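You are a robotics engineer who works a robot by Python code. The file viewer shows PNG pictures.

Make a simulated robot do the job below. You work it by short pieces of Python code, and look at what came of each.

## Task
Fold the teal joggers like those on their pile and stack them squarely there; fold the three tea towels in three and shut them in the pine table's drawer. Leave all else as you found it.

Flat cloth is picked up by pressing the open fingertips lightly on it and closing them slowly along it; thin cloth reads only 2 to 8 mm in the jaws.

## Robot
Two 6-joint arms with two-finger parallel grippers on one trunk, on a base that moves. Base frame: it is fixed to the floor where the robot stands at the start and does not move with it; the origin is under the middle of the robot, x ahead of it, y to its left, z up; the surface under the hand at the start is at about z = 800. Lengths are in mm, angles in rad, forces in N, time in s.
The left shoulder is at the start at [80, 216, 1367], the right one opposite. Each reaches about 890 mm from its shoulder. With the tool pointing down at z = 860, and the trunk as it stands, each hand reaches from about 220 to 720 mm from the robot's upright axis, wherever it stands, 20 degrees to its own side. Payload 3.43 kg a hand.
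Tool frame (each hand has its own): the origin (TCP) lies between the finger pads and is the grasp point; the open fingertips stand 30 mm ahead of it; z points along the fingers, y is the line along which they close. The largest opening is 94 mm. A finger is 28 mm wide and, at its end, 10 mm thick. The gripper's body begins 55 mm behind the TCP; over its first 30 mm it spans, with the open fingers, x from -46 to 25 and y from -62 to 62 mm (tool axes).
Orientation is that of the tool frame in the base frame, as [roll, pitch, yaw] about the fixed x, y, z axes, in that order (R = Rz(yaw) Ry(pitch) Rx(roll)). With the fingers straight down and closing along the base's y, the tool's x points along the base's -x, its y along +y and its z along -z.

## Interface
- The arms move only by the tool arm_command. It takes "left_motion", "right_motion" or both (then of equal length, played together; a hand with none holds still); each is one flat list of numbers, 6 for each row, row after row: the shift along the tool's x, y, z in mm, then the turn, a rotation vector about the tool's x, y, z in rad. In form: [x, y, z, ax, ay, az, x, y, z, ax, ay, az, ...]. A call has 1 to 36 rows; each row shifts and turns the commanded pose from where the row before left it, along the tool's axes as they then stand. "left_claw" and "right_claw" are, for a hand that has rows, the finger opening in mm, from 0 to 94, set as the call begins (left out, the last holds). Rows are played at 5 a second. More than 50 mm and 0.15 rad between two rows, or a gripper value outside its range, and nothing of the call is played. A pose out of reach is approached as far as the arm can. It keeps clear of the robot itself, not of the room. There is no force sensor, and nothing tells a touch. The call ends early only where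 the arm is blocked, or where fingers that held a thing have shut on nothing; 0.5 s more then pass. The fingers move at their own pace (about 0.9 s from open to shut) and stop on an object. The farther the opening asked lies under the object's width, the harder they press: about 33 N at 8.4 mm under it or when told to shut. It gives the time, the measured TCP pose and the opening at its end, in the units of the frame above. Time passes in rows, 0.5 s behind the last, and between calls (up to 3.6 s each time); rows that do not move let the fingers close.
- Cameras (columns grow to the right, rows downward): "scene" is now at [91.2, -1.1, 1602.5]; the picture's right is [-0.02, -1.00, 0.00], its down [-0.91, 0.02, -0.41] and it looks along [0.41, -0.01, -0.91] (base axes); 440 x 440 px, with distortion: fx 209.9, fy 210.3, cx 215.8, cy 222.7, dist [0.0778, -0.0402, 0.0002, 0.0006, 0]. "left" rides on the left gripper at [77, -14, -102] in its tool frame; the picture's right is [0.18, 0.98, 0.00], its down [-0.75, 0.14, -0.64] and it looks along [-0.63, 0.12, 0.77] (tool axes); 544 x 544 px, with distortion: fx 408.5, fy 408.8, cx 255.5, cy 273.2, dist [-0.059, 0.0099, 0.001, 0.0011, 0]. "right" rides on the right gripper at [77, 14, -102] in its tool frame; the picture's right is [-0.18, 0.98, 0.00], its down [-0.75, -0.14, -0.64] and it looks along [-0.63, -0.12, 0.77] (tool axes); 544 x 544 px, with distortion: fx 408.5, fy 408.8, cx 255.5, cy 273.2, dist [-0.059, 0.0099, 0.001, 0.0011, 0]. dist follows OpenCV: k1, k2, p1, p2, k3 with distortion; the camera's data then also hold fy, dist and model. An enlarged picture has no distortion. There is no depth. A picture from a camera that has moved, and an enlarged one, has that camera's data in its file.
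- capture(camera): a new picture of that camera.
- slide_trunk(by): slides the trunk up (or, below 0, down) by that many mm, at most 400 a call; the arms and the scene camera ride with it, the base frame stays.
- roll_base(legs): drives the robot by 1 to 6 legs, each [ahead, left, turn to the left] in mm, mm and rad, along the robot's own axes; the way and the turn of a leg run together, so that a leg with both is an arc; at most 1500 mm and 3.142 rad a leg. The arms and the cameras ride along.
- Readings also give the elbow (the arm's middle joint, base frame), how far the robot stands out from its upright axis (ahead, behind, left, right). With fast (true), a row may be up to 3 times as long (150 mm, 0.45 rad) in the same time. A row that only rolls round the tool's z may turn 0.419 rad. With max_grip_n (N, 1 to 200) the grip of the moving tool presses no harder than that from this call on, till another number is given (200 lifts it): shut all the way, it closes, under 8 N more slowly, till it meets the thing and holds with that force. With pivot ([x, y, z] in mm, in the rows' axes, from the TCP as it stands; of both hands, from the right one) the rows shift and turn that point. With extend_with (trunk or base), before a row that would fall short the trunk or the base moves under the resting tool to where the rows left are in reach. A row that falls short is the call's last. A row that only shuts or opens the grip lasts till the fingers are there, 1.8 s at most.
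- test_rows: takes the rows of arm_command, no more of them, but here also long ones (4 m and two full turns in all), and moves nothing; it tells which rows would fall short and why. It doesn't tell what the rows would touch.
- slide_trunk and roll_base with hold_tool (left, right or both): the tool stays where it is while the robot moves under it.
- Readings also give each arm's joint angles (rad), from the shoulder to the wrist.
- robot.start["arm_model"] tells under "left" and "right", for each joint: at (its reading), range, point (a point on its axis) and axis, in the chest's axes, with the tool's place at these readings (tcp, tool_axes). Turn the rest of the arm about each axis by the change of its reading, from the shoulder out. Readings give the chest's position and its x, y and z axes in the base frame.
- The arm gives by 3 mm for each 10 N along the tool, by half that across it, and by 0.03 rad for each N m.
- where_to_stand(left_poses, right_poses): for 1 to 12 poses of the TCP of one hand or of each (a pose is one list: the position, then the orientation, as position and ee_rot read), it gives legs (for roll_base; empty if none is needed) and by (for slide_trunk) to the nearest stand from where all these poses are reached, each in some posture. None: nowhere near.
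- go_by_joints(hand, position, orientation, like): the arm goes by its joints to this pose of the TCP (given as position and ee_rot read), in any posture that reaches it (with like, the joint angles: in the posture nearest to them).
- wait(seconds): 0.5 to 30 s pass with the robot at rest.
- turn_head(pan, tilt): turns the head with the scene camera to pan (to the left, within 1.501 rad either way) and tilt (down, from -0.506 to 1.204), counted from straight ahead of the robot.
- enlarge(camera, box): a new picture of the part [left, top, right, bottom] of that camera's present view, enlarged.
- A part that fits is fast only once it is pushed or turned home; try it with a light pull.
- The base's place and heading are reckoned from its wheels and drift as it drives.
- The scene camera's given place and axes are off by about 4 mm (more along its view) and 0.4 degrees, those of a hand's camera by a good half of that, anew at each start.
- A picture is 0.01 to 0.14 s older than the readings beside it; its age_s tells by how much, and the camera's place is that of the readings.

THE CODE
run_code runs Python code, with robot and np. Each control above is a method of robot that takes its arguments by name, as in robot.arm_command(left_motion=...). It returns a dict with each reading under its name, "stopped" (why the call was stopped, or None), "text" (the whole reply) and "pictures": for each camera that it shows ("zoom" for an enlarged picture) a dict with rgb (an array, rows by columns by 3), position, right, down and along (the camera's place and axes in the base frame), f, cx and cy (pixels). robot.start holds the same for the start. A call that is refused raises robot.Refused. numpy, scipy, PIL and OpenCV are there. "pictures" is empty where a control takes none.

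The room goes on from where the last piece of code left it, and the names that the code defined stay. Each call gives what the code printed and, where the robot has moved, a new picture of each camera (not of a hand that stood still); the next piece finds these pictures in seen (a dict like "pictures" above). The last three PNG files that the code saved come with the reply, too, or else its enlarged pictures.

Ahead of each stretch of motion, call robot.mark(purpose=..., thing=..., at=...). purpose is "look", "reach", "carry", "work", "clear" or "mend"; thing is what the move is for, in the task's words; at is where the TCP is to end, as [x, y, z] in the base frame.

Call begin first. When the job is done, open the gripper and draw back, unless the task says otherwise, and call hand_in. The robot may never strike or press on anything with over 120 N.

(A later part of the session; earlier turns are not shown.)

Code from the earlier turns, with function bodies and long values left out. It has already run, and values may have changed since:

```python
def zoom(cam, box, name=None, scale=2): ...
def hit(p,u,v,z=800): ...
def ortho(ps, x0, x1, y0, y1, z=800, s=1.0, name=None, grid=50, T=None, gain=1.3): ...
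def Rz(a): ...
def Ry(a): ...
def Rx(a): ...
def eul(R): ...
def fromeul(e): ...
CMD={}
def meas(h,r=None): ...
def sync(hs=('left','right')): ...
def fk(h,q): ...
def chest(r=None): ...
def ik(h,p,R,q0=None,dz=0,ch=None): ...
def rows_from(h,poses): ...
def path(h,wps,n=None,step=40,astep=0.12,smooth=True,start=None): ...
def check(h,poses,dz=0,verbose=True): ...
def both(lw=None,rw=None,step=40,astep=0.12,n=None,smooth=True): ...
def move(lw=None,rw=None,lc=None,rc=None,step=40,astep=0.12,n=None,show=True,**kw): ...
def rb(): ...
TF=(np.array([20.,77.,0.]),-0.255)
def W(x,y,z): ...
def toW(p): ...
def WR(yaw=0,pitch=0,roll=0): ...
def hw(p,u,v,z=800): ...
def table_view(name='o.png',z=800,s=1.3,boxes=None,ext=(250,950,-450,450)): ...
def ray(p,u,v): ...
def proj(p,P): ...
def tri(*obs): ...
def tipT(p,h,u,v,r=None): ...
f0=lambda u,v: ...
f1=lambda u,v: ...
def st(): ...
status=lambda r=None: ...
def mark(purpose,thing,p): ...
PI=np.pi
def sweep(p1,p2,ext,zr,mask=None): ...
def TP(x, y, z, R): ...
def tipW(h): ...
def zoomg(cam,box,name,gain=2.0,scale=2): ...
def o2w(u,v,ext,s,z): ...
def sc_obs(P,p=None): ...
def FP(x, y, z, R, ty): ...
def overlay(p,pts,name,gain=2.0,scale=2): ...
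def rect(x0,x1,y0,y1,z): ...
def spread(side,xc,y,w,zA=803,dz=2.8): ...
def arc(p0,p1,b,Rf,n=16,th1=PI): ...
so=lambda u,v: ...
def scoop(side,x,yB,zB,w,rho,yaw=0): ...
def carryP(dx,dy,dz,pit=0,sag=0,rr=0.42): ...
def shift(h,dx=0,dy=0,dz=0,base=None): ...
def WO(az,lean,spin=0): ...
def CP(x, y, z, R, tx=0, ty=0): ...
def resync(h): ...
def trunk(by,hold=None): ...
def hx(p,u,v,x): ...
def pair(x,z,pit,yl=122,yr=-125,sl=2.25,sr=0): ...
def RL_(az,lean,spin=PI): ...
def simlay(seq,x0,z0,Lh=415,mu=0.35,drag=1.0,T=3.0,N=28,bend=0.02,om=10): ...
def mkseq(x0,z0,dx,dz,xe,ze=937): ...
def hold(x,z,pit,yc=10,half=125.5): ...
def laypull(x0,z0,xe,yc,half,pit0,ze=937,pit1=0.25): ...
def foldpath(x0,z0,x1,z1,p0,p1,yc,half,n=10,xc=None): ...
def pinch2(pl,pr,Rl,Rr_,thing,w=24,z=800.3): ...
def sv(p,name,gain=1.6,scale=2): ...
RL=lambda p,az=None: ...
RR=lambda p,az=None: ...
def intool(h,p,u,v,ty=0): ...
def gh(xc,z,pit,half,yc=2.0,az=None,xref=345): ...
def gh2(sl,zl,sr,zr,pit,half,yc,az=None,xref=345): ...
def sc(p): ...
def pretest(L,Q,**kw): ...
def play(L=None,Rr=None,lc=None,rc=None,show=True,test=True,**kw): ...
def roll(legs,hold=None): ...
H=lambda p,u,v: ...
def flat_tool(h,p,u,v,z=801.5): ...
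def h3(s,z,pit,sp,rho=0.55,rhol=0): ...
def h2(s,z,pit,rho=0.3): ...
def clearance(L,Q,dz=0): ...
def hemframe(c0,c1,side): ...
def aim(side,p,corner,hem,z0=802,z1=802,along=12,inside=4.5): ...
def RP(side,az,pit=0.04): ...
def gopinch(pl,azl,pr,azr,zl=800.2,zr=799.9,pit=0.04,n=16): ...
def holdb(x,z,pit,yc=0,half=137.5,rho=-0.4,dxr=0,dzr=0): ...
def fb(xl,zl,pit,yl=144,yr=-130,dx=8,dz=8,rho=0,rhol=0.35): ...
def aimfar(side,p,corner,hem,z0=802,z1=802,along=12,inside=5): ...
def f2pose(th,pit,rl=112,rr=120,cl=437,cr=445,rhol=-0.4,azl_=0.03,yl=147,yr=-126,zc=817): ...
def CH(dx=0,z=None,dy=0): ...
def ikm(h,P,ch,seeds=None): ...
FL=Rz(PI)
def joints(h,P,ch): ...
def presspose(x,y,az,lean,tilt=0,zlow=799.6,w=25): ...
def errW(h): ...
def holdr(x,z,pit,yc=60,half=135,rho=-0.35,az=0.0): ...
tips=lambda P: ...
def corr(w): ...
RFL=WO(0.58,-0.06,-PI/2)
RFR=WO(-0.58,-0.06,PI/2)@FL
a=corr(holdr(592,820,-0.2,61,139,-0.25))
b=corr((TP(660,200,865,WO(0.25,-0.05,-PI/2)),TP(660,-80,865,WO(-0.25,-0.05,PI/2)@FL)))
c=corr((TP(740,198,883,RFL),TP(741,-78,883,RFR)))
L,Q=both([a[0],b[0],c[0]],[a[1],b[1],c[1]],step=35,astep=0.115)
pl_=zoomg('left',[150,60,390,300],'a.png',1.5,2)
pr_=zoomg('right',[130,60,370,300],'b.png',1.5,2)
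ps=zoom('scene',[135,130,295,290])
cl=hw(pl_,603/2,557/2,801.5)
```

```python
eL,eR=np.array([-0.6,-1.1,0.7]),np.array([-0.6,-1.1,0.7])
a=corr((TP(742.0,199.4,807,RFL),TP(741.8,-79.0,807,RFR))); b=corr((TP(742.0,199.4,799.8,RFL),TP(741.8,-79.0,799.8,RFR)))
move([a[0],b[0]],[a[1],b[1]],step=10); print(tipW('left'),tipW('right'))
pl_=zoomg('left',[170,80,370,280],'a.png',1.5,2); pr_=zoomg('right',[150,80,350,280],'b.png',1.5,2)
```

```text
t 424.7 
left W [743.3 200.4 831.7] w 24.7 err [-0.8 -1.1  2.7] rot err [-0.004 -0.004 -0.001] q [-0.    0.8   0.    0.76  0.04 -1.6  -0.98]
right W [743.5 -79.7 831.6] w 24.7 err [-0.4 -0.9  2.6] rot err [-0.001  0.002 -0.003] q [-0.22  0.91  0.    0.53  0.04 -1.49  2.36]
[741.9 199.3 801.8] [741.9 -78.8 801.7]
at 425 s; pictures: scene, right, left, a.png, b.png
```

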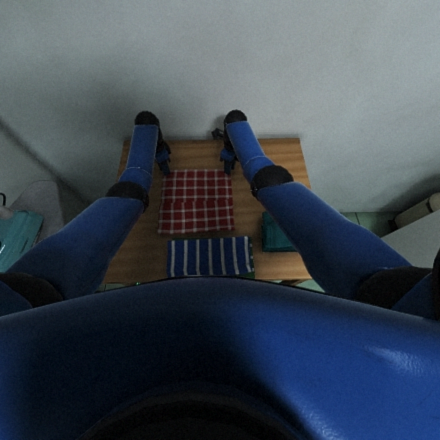

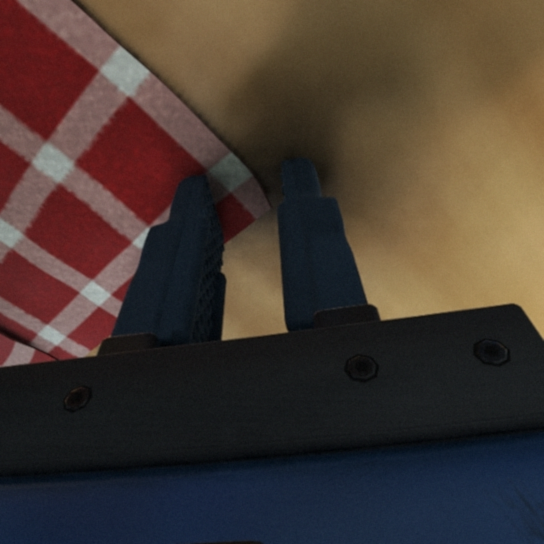

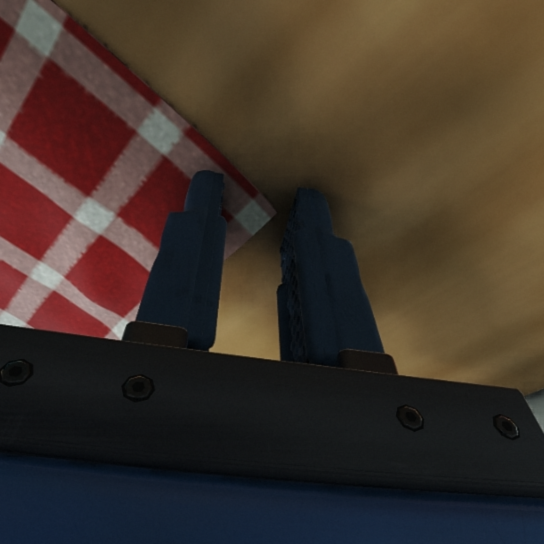

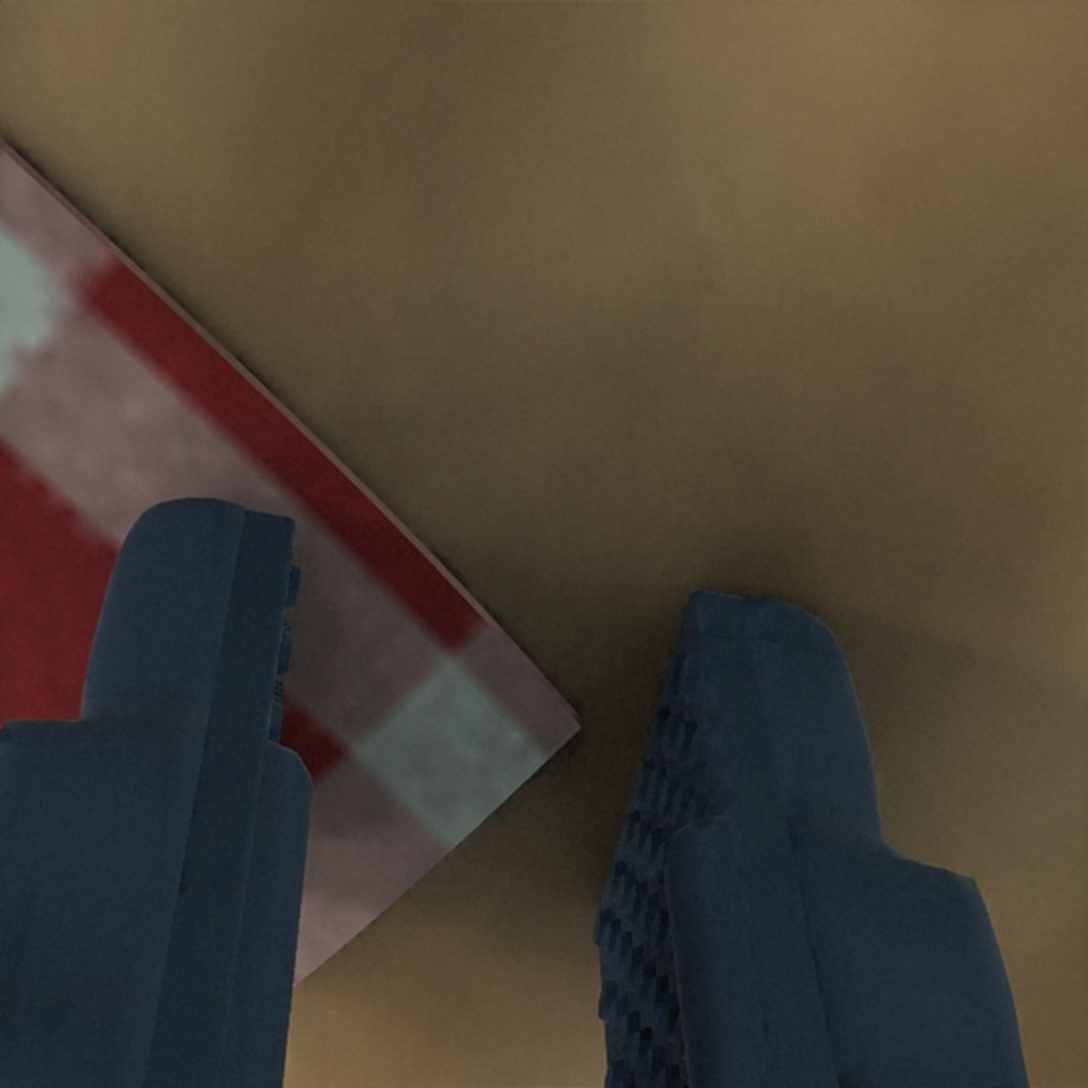

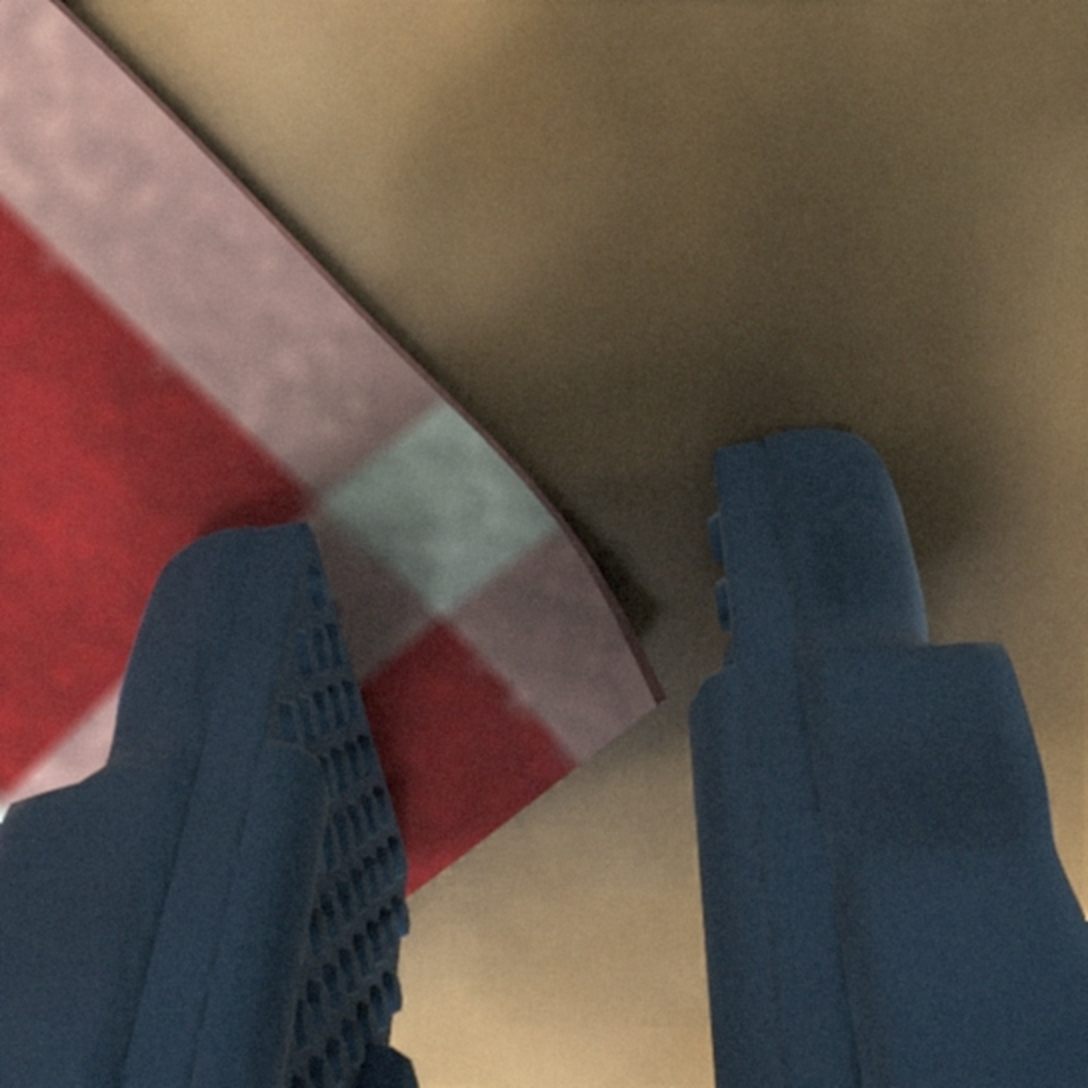

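```python
play([CMD['left']]*2,[CMD['right']]*2,lc=0,rc=0,max_grip_n=16)
pl_=zoomg('left',[170,80,370,280],'a.png',1.5,2); pr_=zoomg('right',[150,80,350,280],'b.png',1.5,2)
```

```text
t 426.8 
left W [742.7 199.8 831.9] w 2.2 err [-1.4 -1.7  2.9] rot err [-0.009 -0.    -0.002] q [-0.    0.79  0.    0.76  0.04 -1.61 -0.98]
right W [743.9 -79.1 831.6] w 1.8 err [ 0.  -0.2  2.6] rot err [ 0.002 -0.002 -0.001] q [-0.22  0.91  0.    0.55  0.04 -1.49  2.36]
at 427 s; pictures: scene, right, left, a.png, b.png
```

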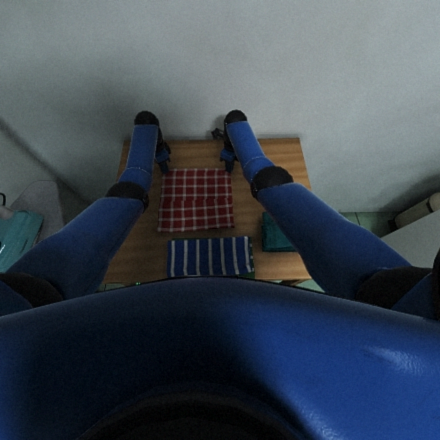

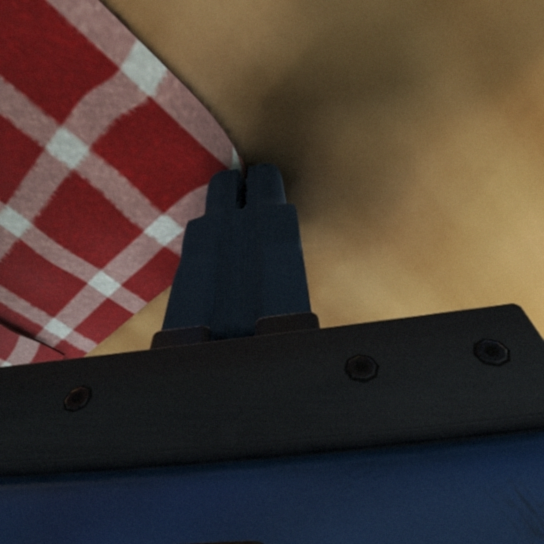

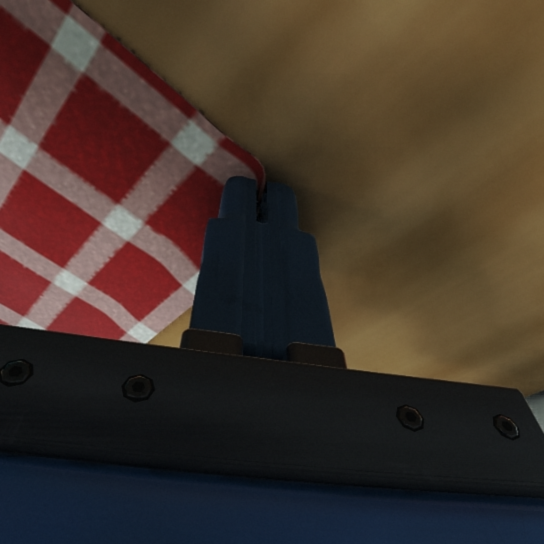

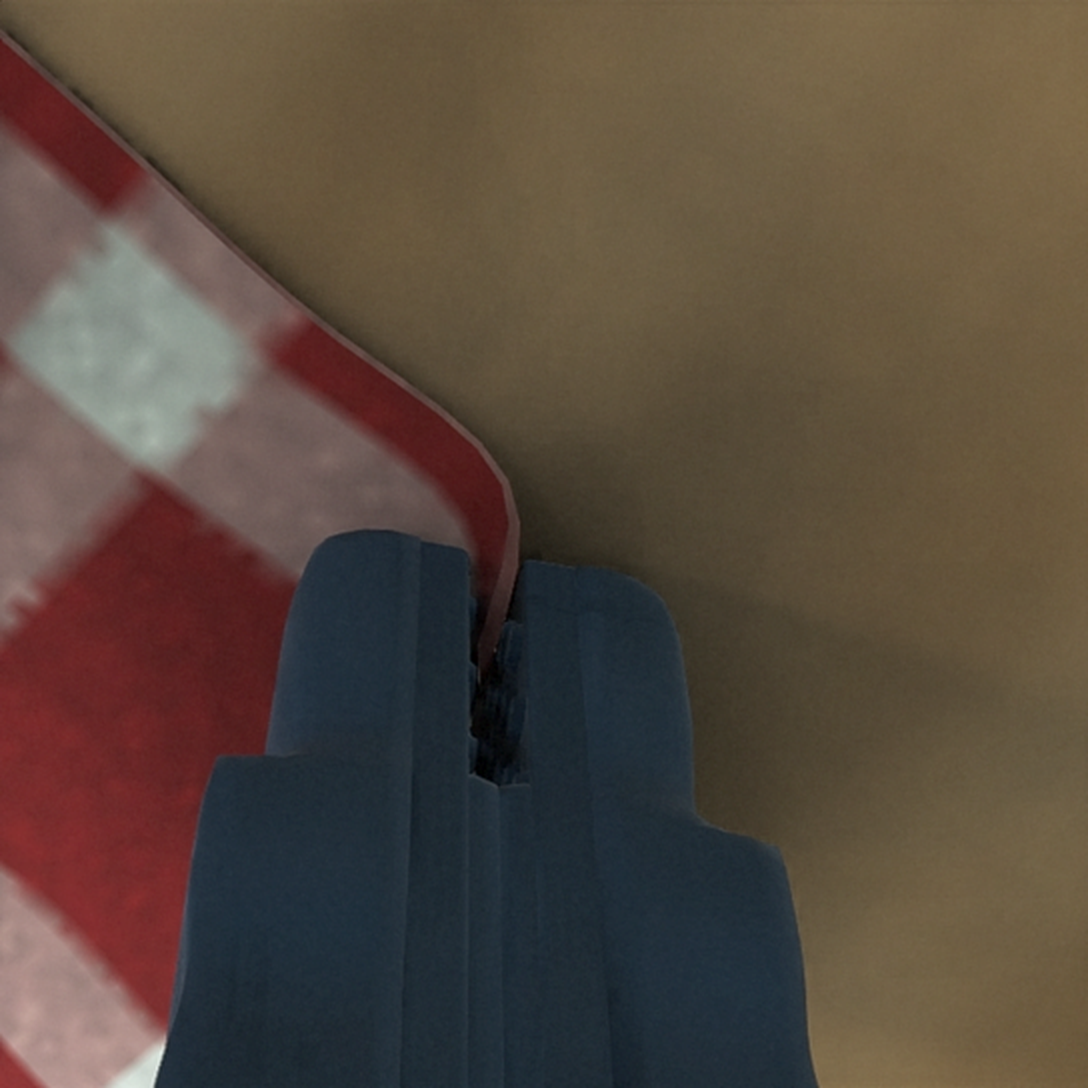

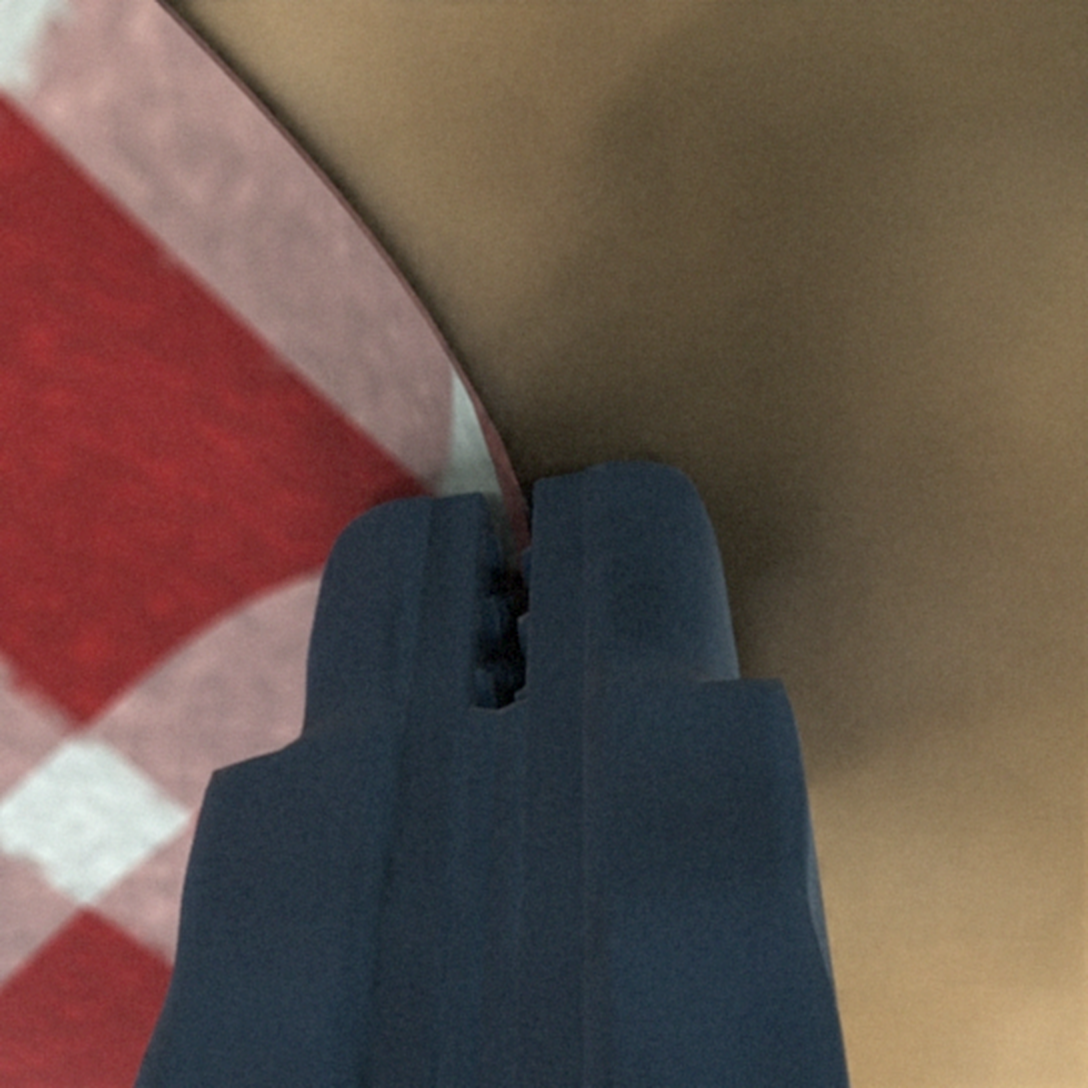

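```python
ps=zoom('scene',[145,150,255,260]); raw=ortho([ps],400,800,-130,260,z=803,s=2.6,name='o.png',T=TF,grid=25)
```

```text
at 427 s; pictures: o.png
```

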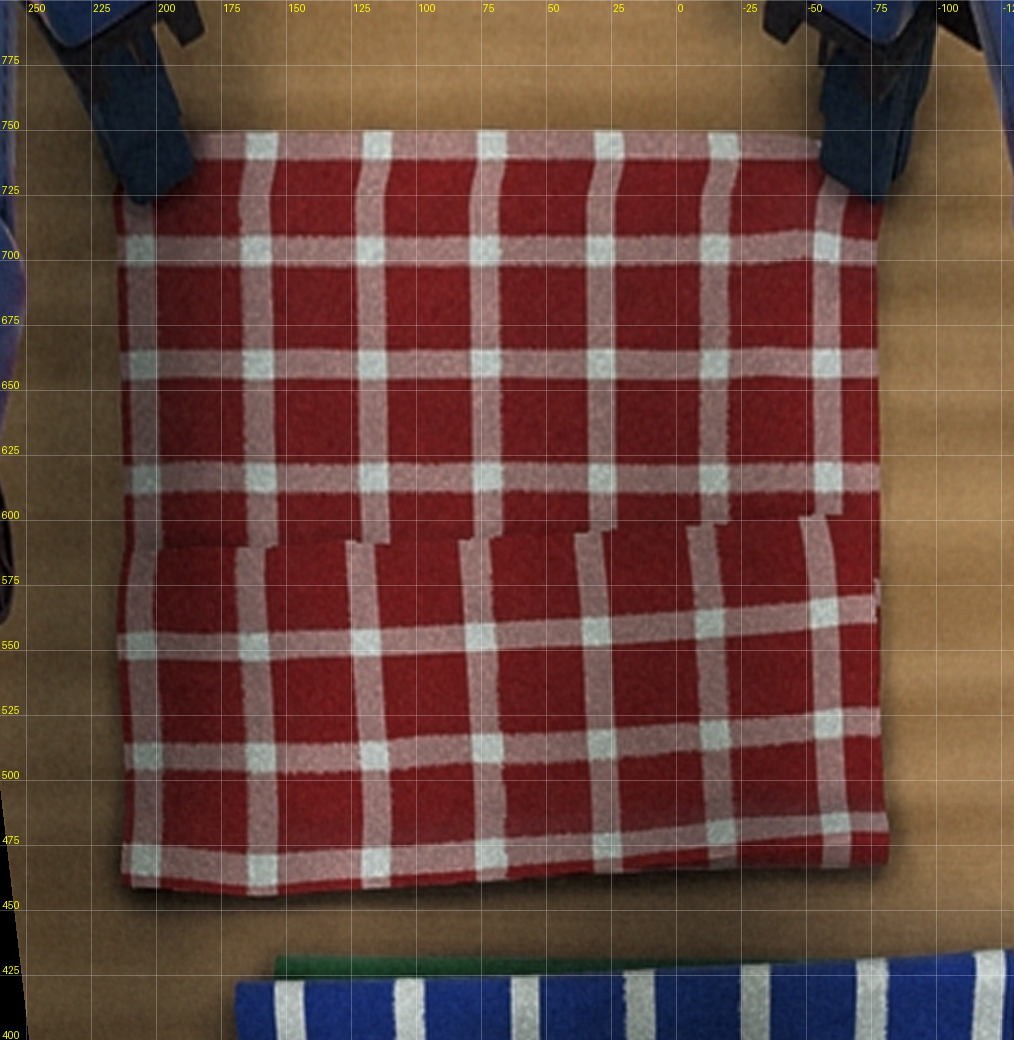

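```python
def f2r(xl,xr,z,pit,az,rho,yl=199,yr=-78):
    return corr((TP(xl,yl,z,WO(az,pit,-PI/2)@Ry(rho)),TP(xr,yr,z,WO(-az,pit,PI/2)@Ry(rho)@FL)))
wp=[f2r(736,736,822,0.0,0.5,-0.03),f2r(712,713,866,0.13,0.32,-0.14),f2r(668,670,904,0.28,0.14,-0.26),f2r(610,614,918,0.42,0.02,-0.33),
    f2r(555,561,903,0.52,0,-0.33),f2r(512,520,868,0.55,0,-0.32),f2r(488,496,838,0.55,0,-0.3),f2r(479,487,826,0.55,0,-0.3)]
L,Q=both([w[0] for w in wp],[w[1] for w in wp],step=30,astep=0.115)
print(len(L),check('left',L),check('right',Q),clearance(L,Q).min(),pretest(L,Q))
print(joints('right',Q[-1],chest())[2])
```

```text
16 (np.float64(1.6502689820387992e-11), array([ 0.2644019 , -0.3640034 ,  0.        ,  2.25058567,  0.43057403,
       -1.43775296, -1.87487462])) (np.float64(1.6742611170352525e-11), array([-0.31686657, -0.3228318 ,  0.        ,  2.22081727,  0.13338726,
       -1.29413557,  1.80159213])) 279.0 every row is in reach
[array([ 148., -218., 1407.]), array([ 148., -218., 1305.]), array([ 116., -228., 1202.]), array([  73., -242.,  949.]), array([ 176., -209.,  947.]), array([ 370., -146., 1017.]), array([ 405., -126.,  960.])]
at 427 s; pictures: scene
```

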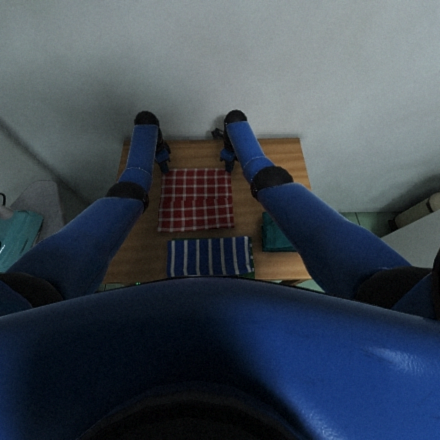

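```python
mark('work','red tea towel',L[-1][0])
play(L,Q,lc=0,rc=0,max_grip_n=31); print(tipW('left'),tipW('right'))
ps=zoom('scene',[140,160,260,280]); raw=ortho([ps],380,720,-130,260,z=808,s=2.6,name='o.png',T=TF,grid=25)
pl_=zoomg('left',[0,0,544,544],'a.png',1.5,2); pr_=zoomg('right',[0,0,544,544],'b.png',1.5,2)
```

```text
t 430.5 
left W [463.5 207.5 849.3] w 2.0 err [-1.1 -1.4 -0.4] rot err [-0.009 -0.001  0.001] q [ 0.26 -0.37  0.    2.25  0.44 -1.43 -1.88]
right W [471.4 -86.  851.1] w 1.4 err [-1.2 -0.2  1.4] rot err [ 0.006  0.002 -0.002] q [-0.32 -0.33  0.    2.23  0.14 -1.3   1.8 ]
[478.6 198.5 825. ] [486.3 -77.  826.7]
at 431 s; pictures: scene, right, left, o.png, a.png, b.png
```

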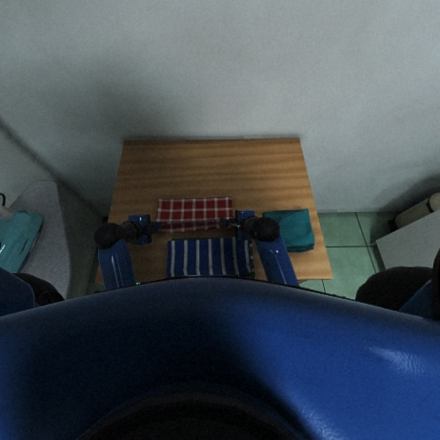

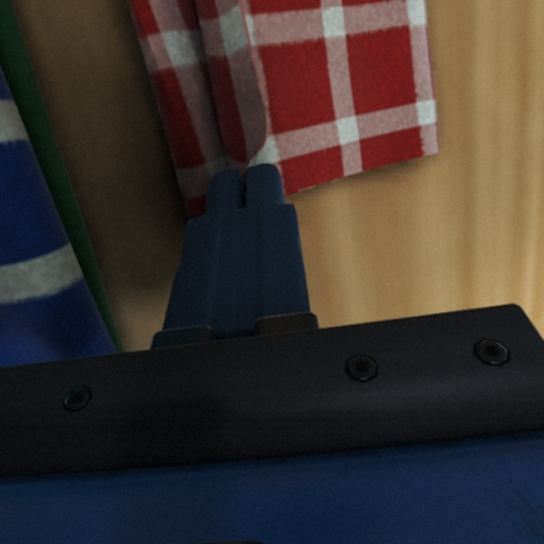

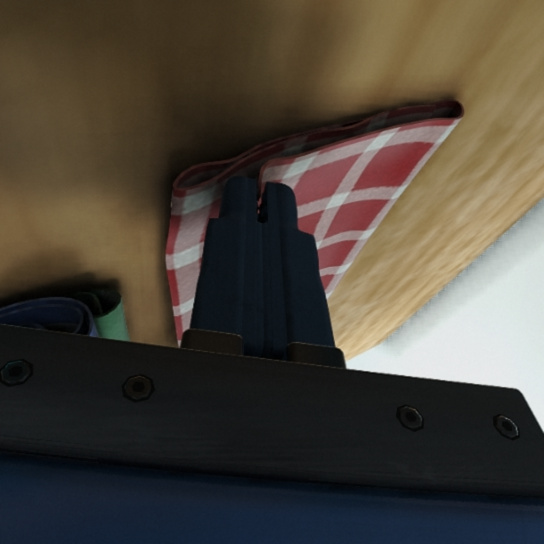

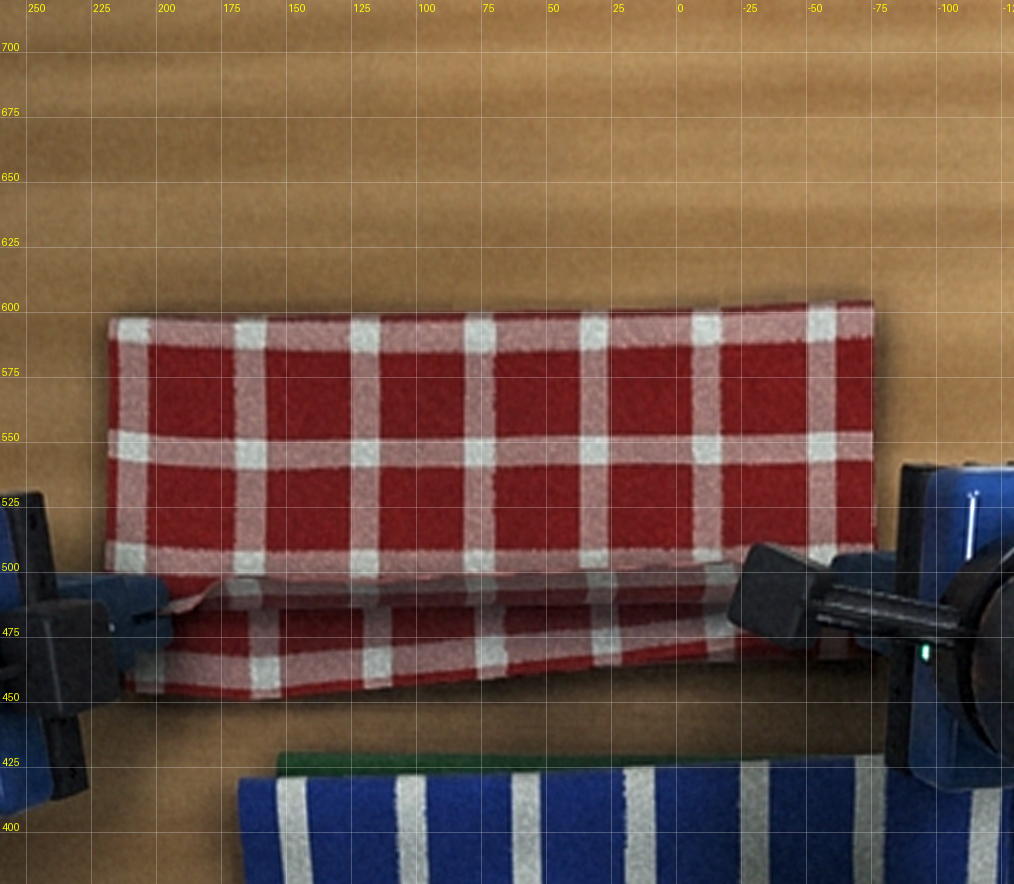

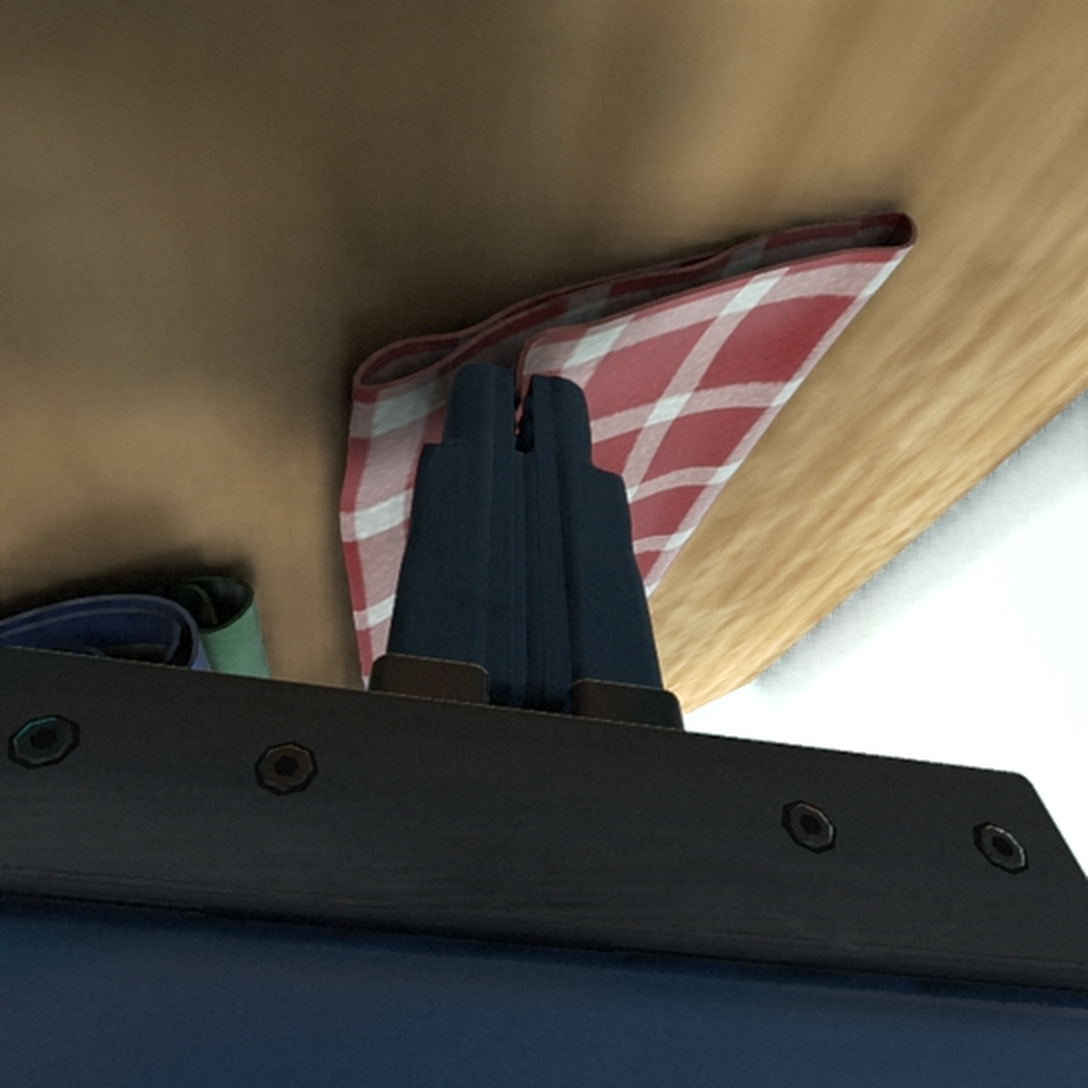

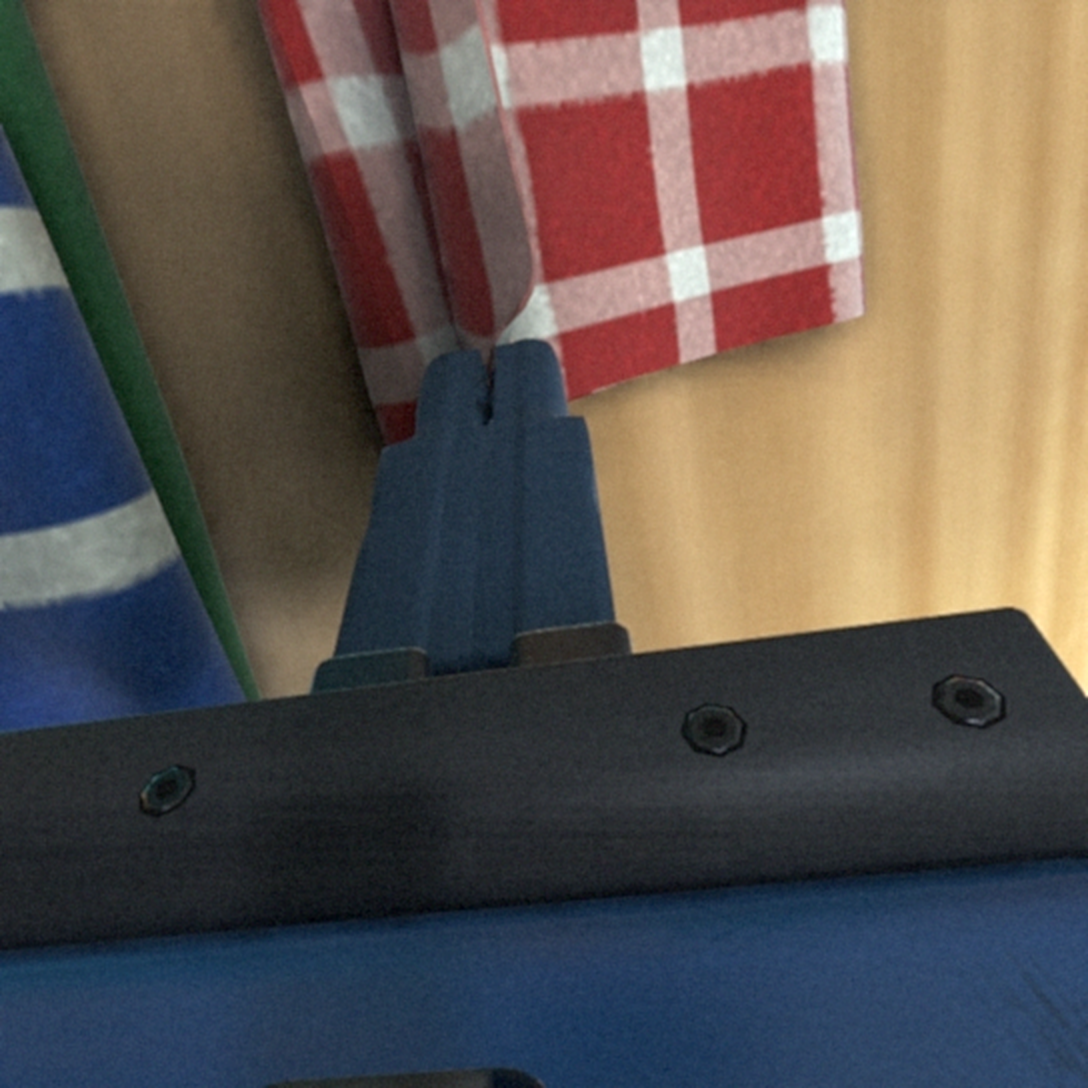

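```python
mark('clear','red tea towel',shift('left',-20,0,60)[0])
play([CMD['left']],[CMD['right']],lc=18,rc=18,max_grip_n=200,show=False)
a=f2r(458,466,838,0.5,0,-0.25); 
b=(TP(450,205,875,WO(0,0.42,-PI/2+0.4)),TP(455,-62,875,WO(0,0.5,-PI/2)))
c=(TP(470,215,905,WO(0,0.35,-0.3)),TP(455,-35,885,WO(0,0.55,-PI/2)))
L,Q=both([a[0],b[0],c[0]],[a[1],b[1],c[1]],step=30,astep=0.125)
print(len(L),check('left',L)[0],check('right',Q)[0],clearance(L,Q).min())
play(L,Q,lc=45,rc=40)
ps=zoom('scene',[140,160,260,280]); raw=ortho([ps],380,720,-130,260,z=808,s=2.6,name='o.png',T=TF,grid=25)
```

```text
15 1.4251660069471439e-11 6.120721692461779e-13 250.0
t 434.9 
left W [458.7 214.5 932.4] w 44.8 err [-1.  -0.5 -0.8] rot err [-0.002  0.002  0.002] q [ 0.01 -0.17  0.    2.47  0.   -1.95 -0.3 ]
right W [439.5 -35.1 911.2] w 40.5 err [ 0.1 -0.1  0.6] rot err [-0.003  0.007 -0.005] q [-0.79 -0.17  0.    2.33 -0.39 -1.75  2.21]
at 435 s; pictures: scene, right, left, o.png
```

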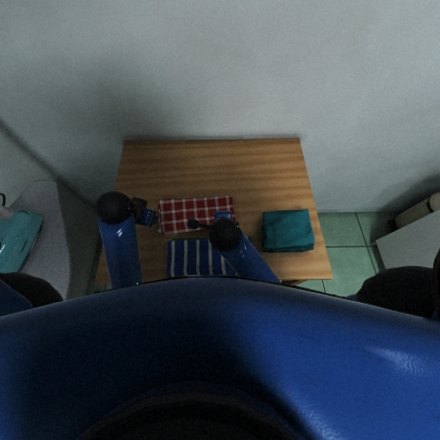

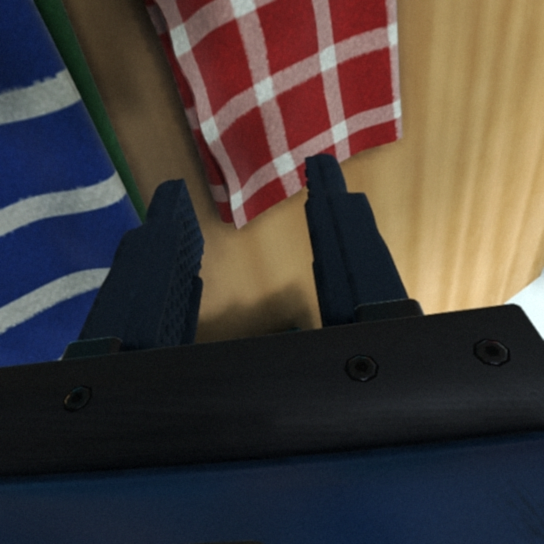

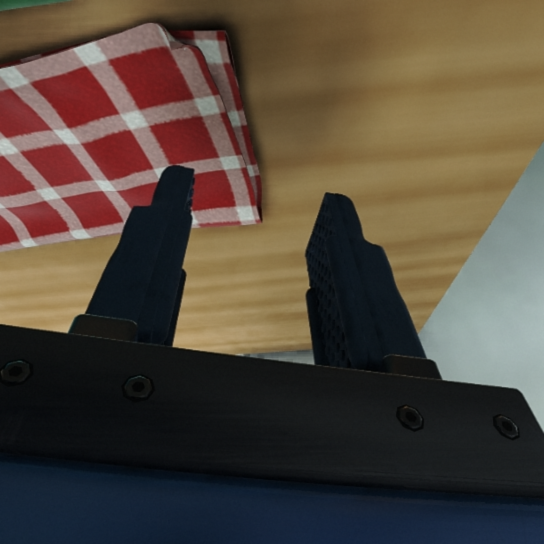

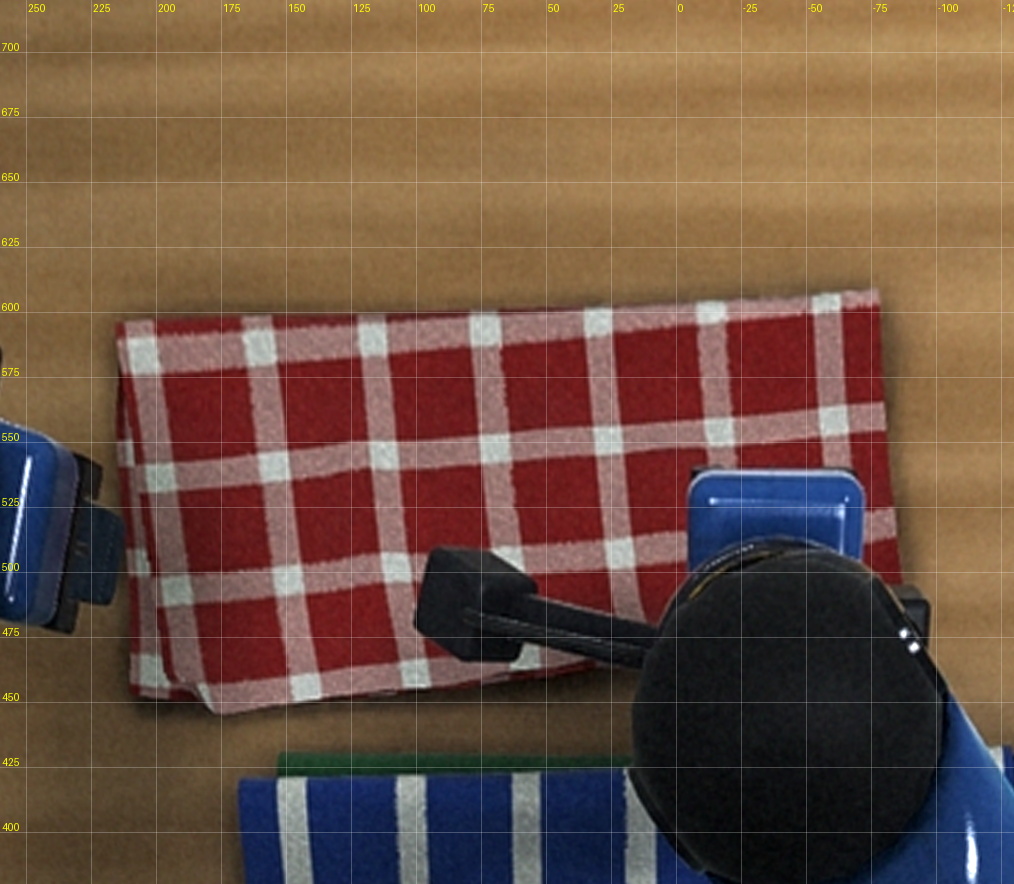

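```python
pl_=zoomg('left',[60,0,300,240],'a.png',1.5,2); pr_=zoomg('right',[130,0,430,300],'b.png',1.5,2)
ps2=zoomg('scene',[150,190,200,240],'c.png',1.5,2)
```

```text
at 435 s; pictures: a.png, b.png, c.png
```

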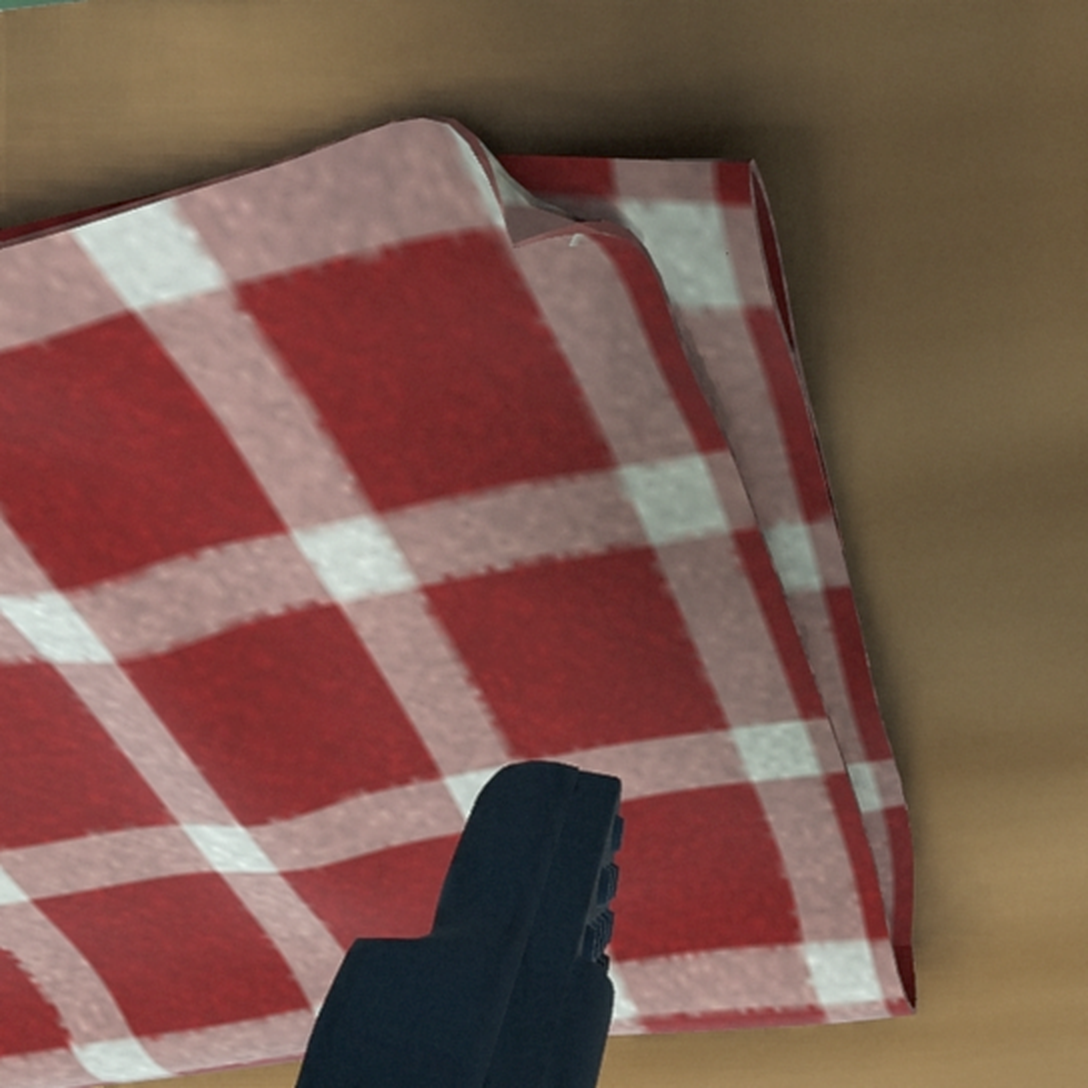

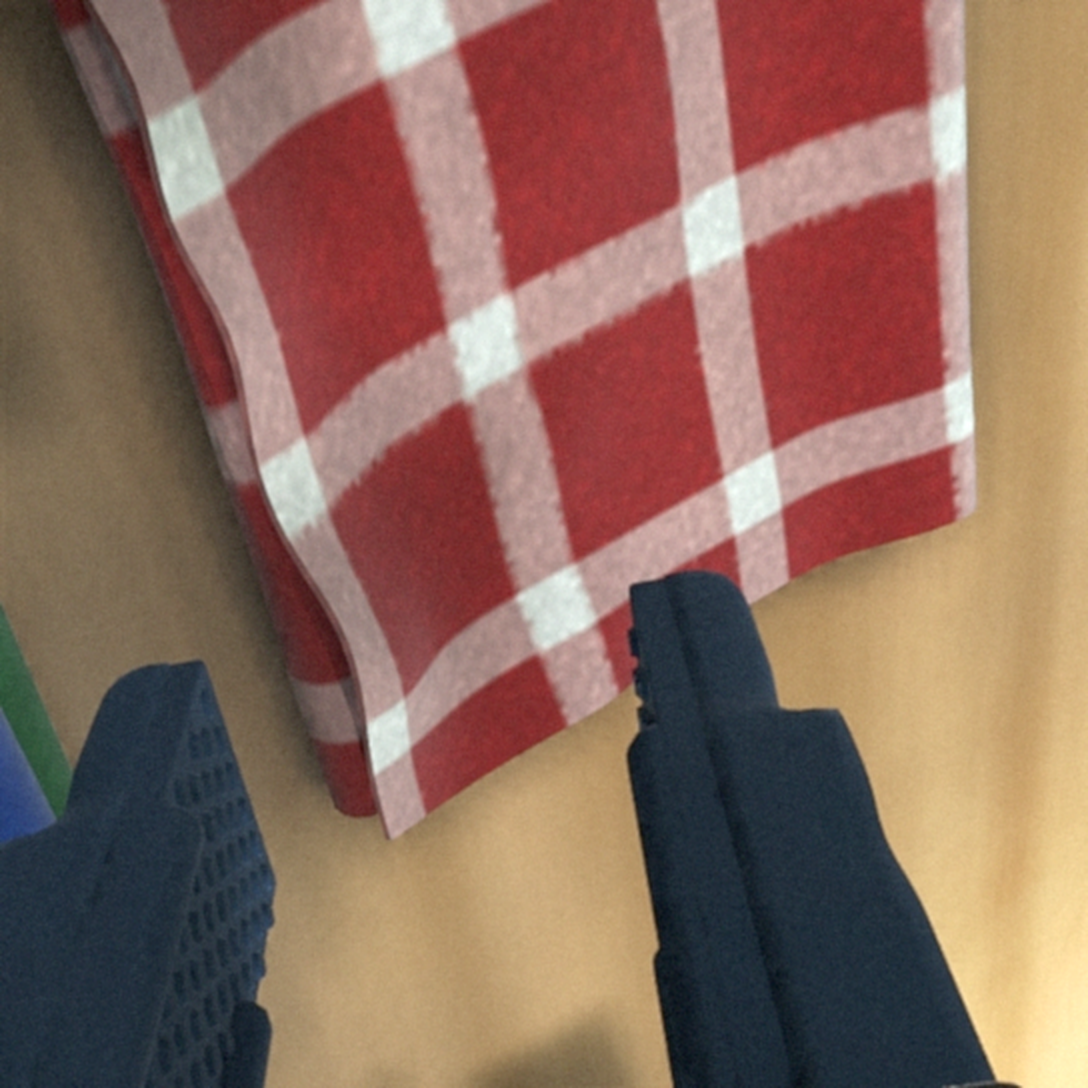

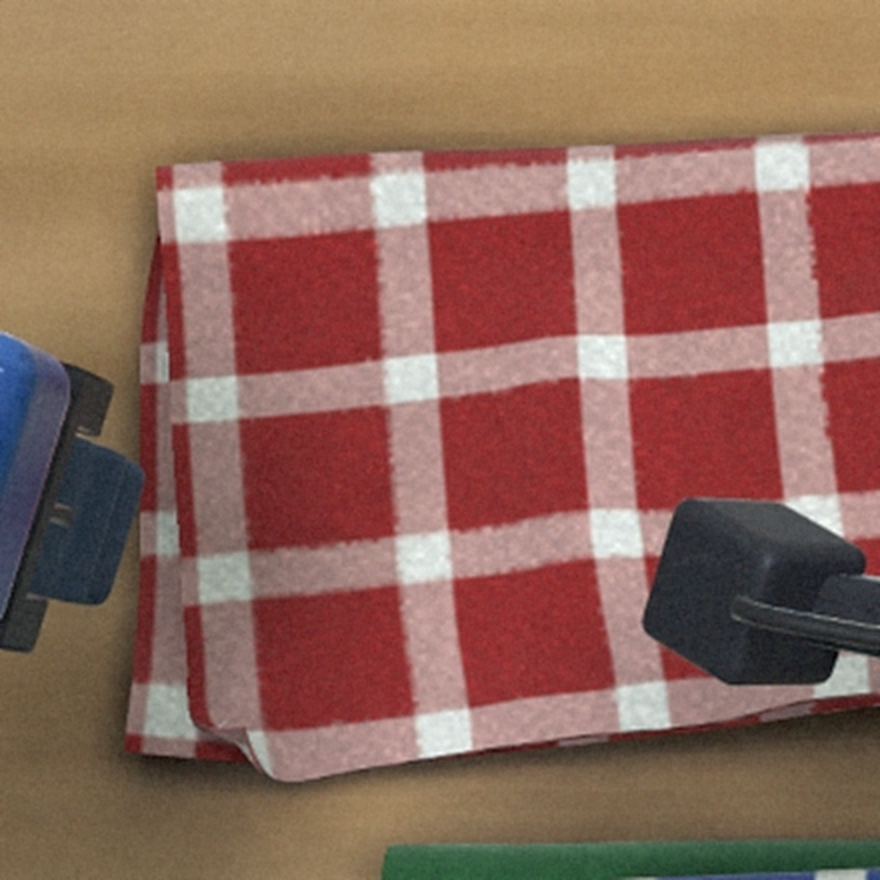

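```python
mark('reach',"the pine table's drawer",shift('right',-260,0,0)[0])
roll([[-260,0,0]]); st()
ps=zoomg('scene',[130,150,310,300],'a.png',1.8,2)
```

```text
base [-160.8, 125.9, -0.267] 
t 437.3 
left W [199.8 216.6 933. ] w 44.8 err [-0.3 -1.   0.7] rot err [0. 0. 0.] q [ 0.01 -0.17  0.    2.47  0.   -1.95 -0.3 ]
right W [179.1 -33.1 911.5] w 40.5 err [-0.3 -1.   0.7] rot err [0. 0. 0.] q [-0.79 -0.17  0.    2.33 -0.39 -1.75  2.21]
at 437 s; pictures: scene, right, left, a.png
```

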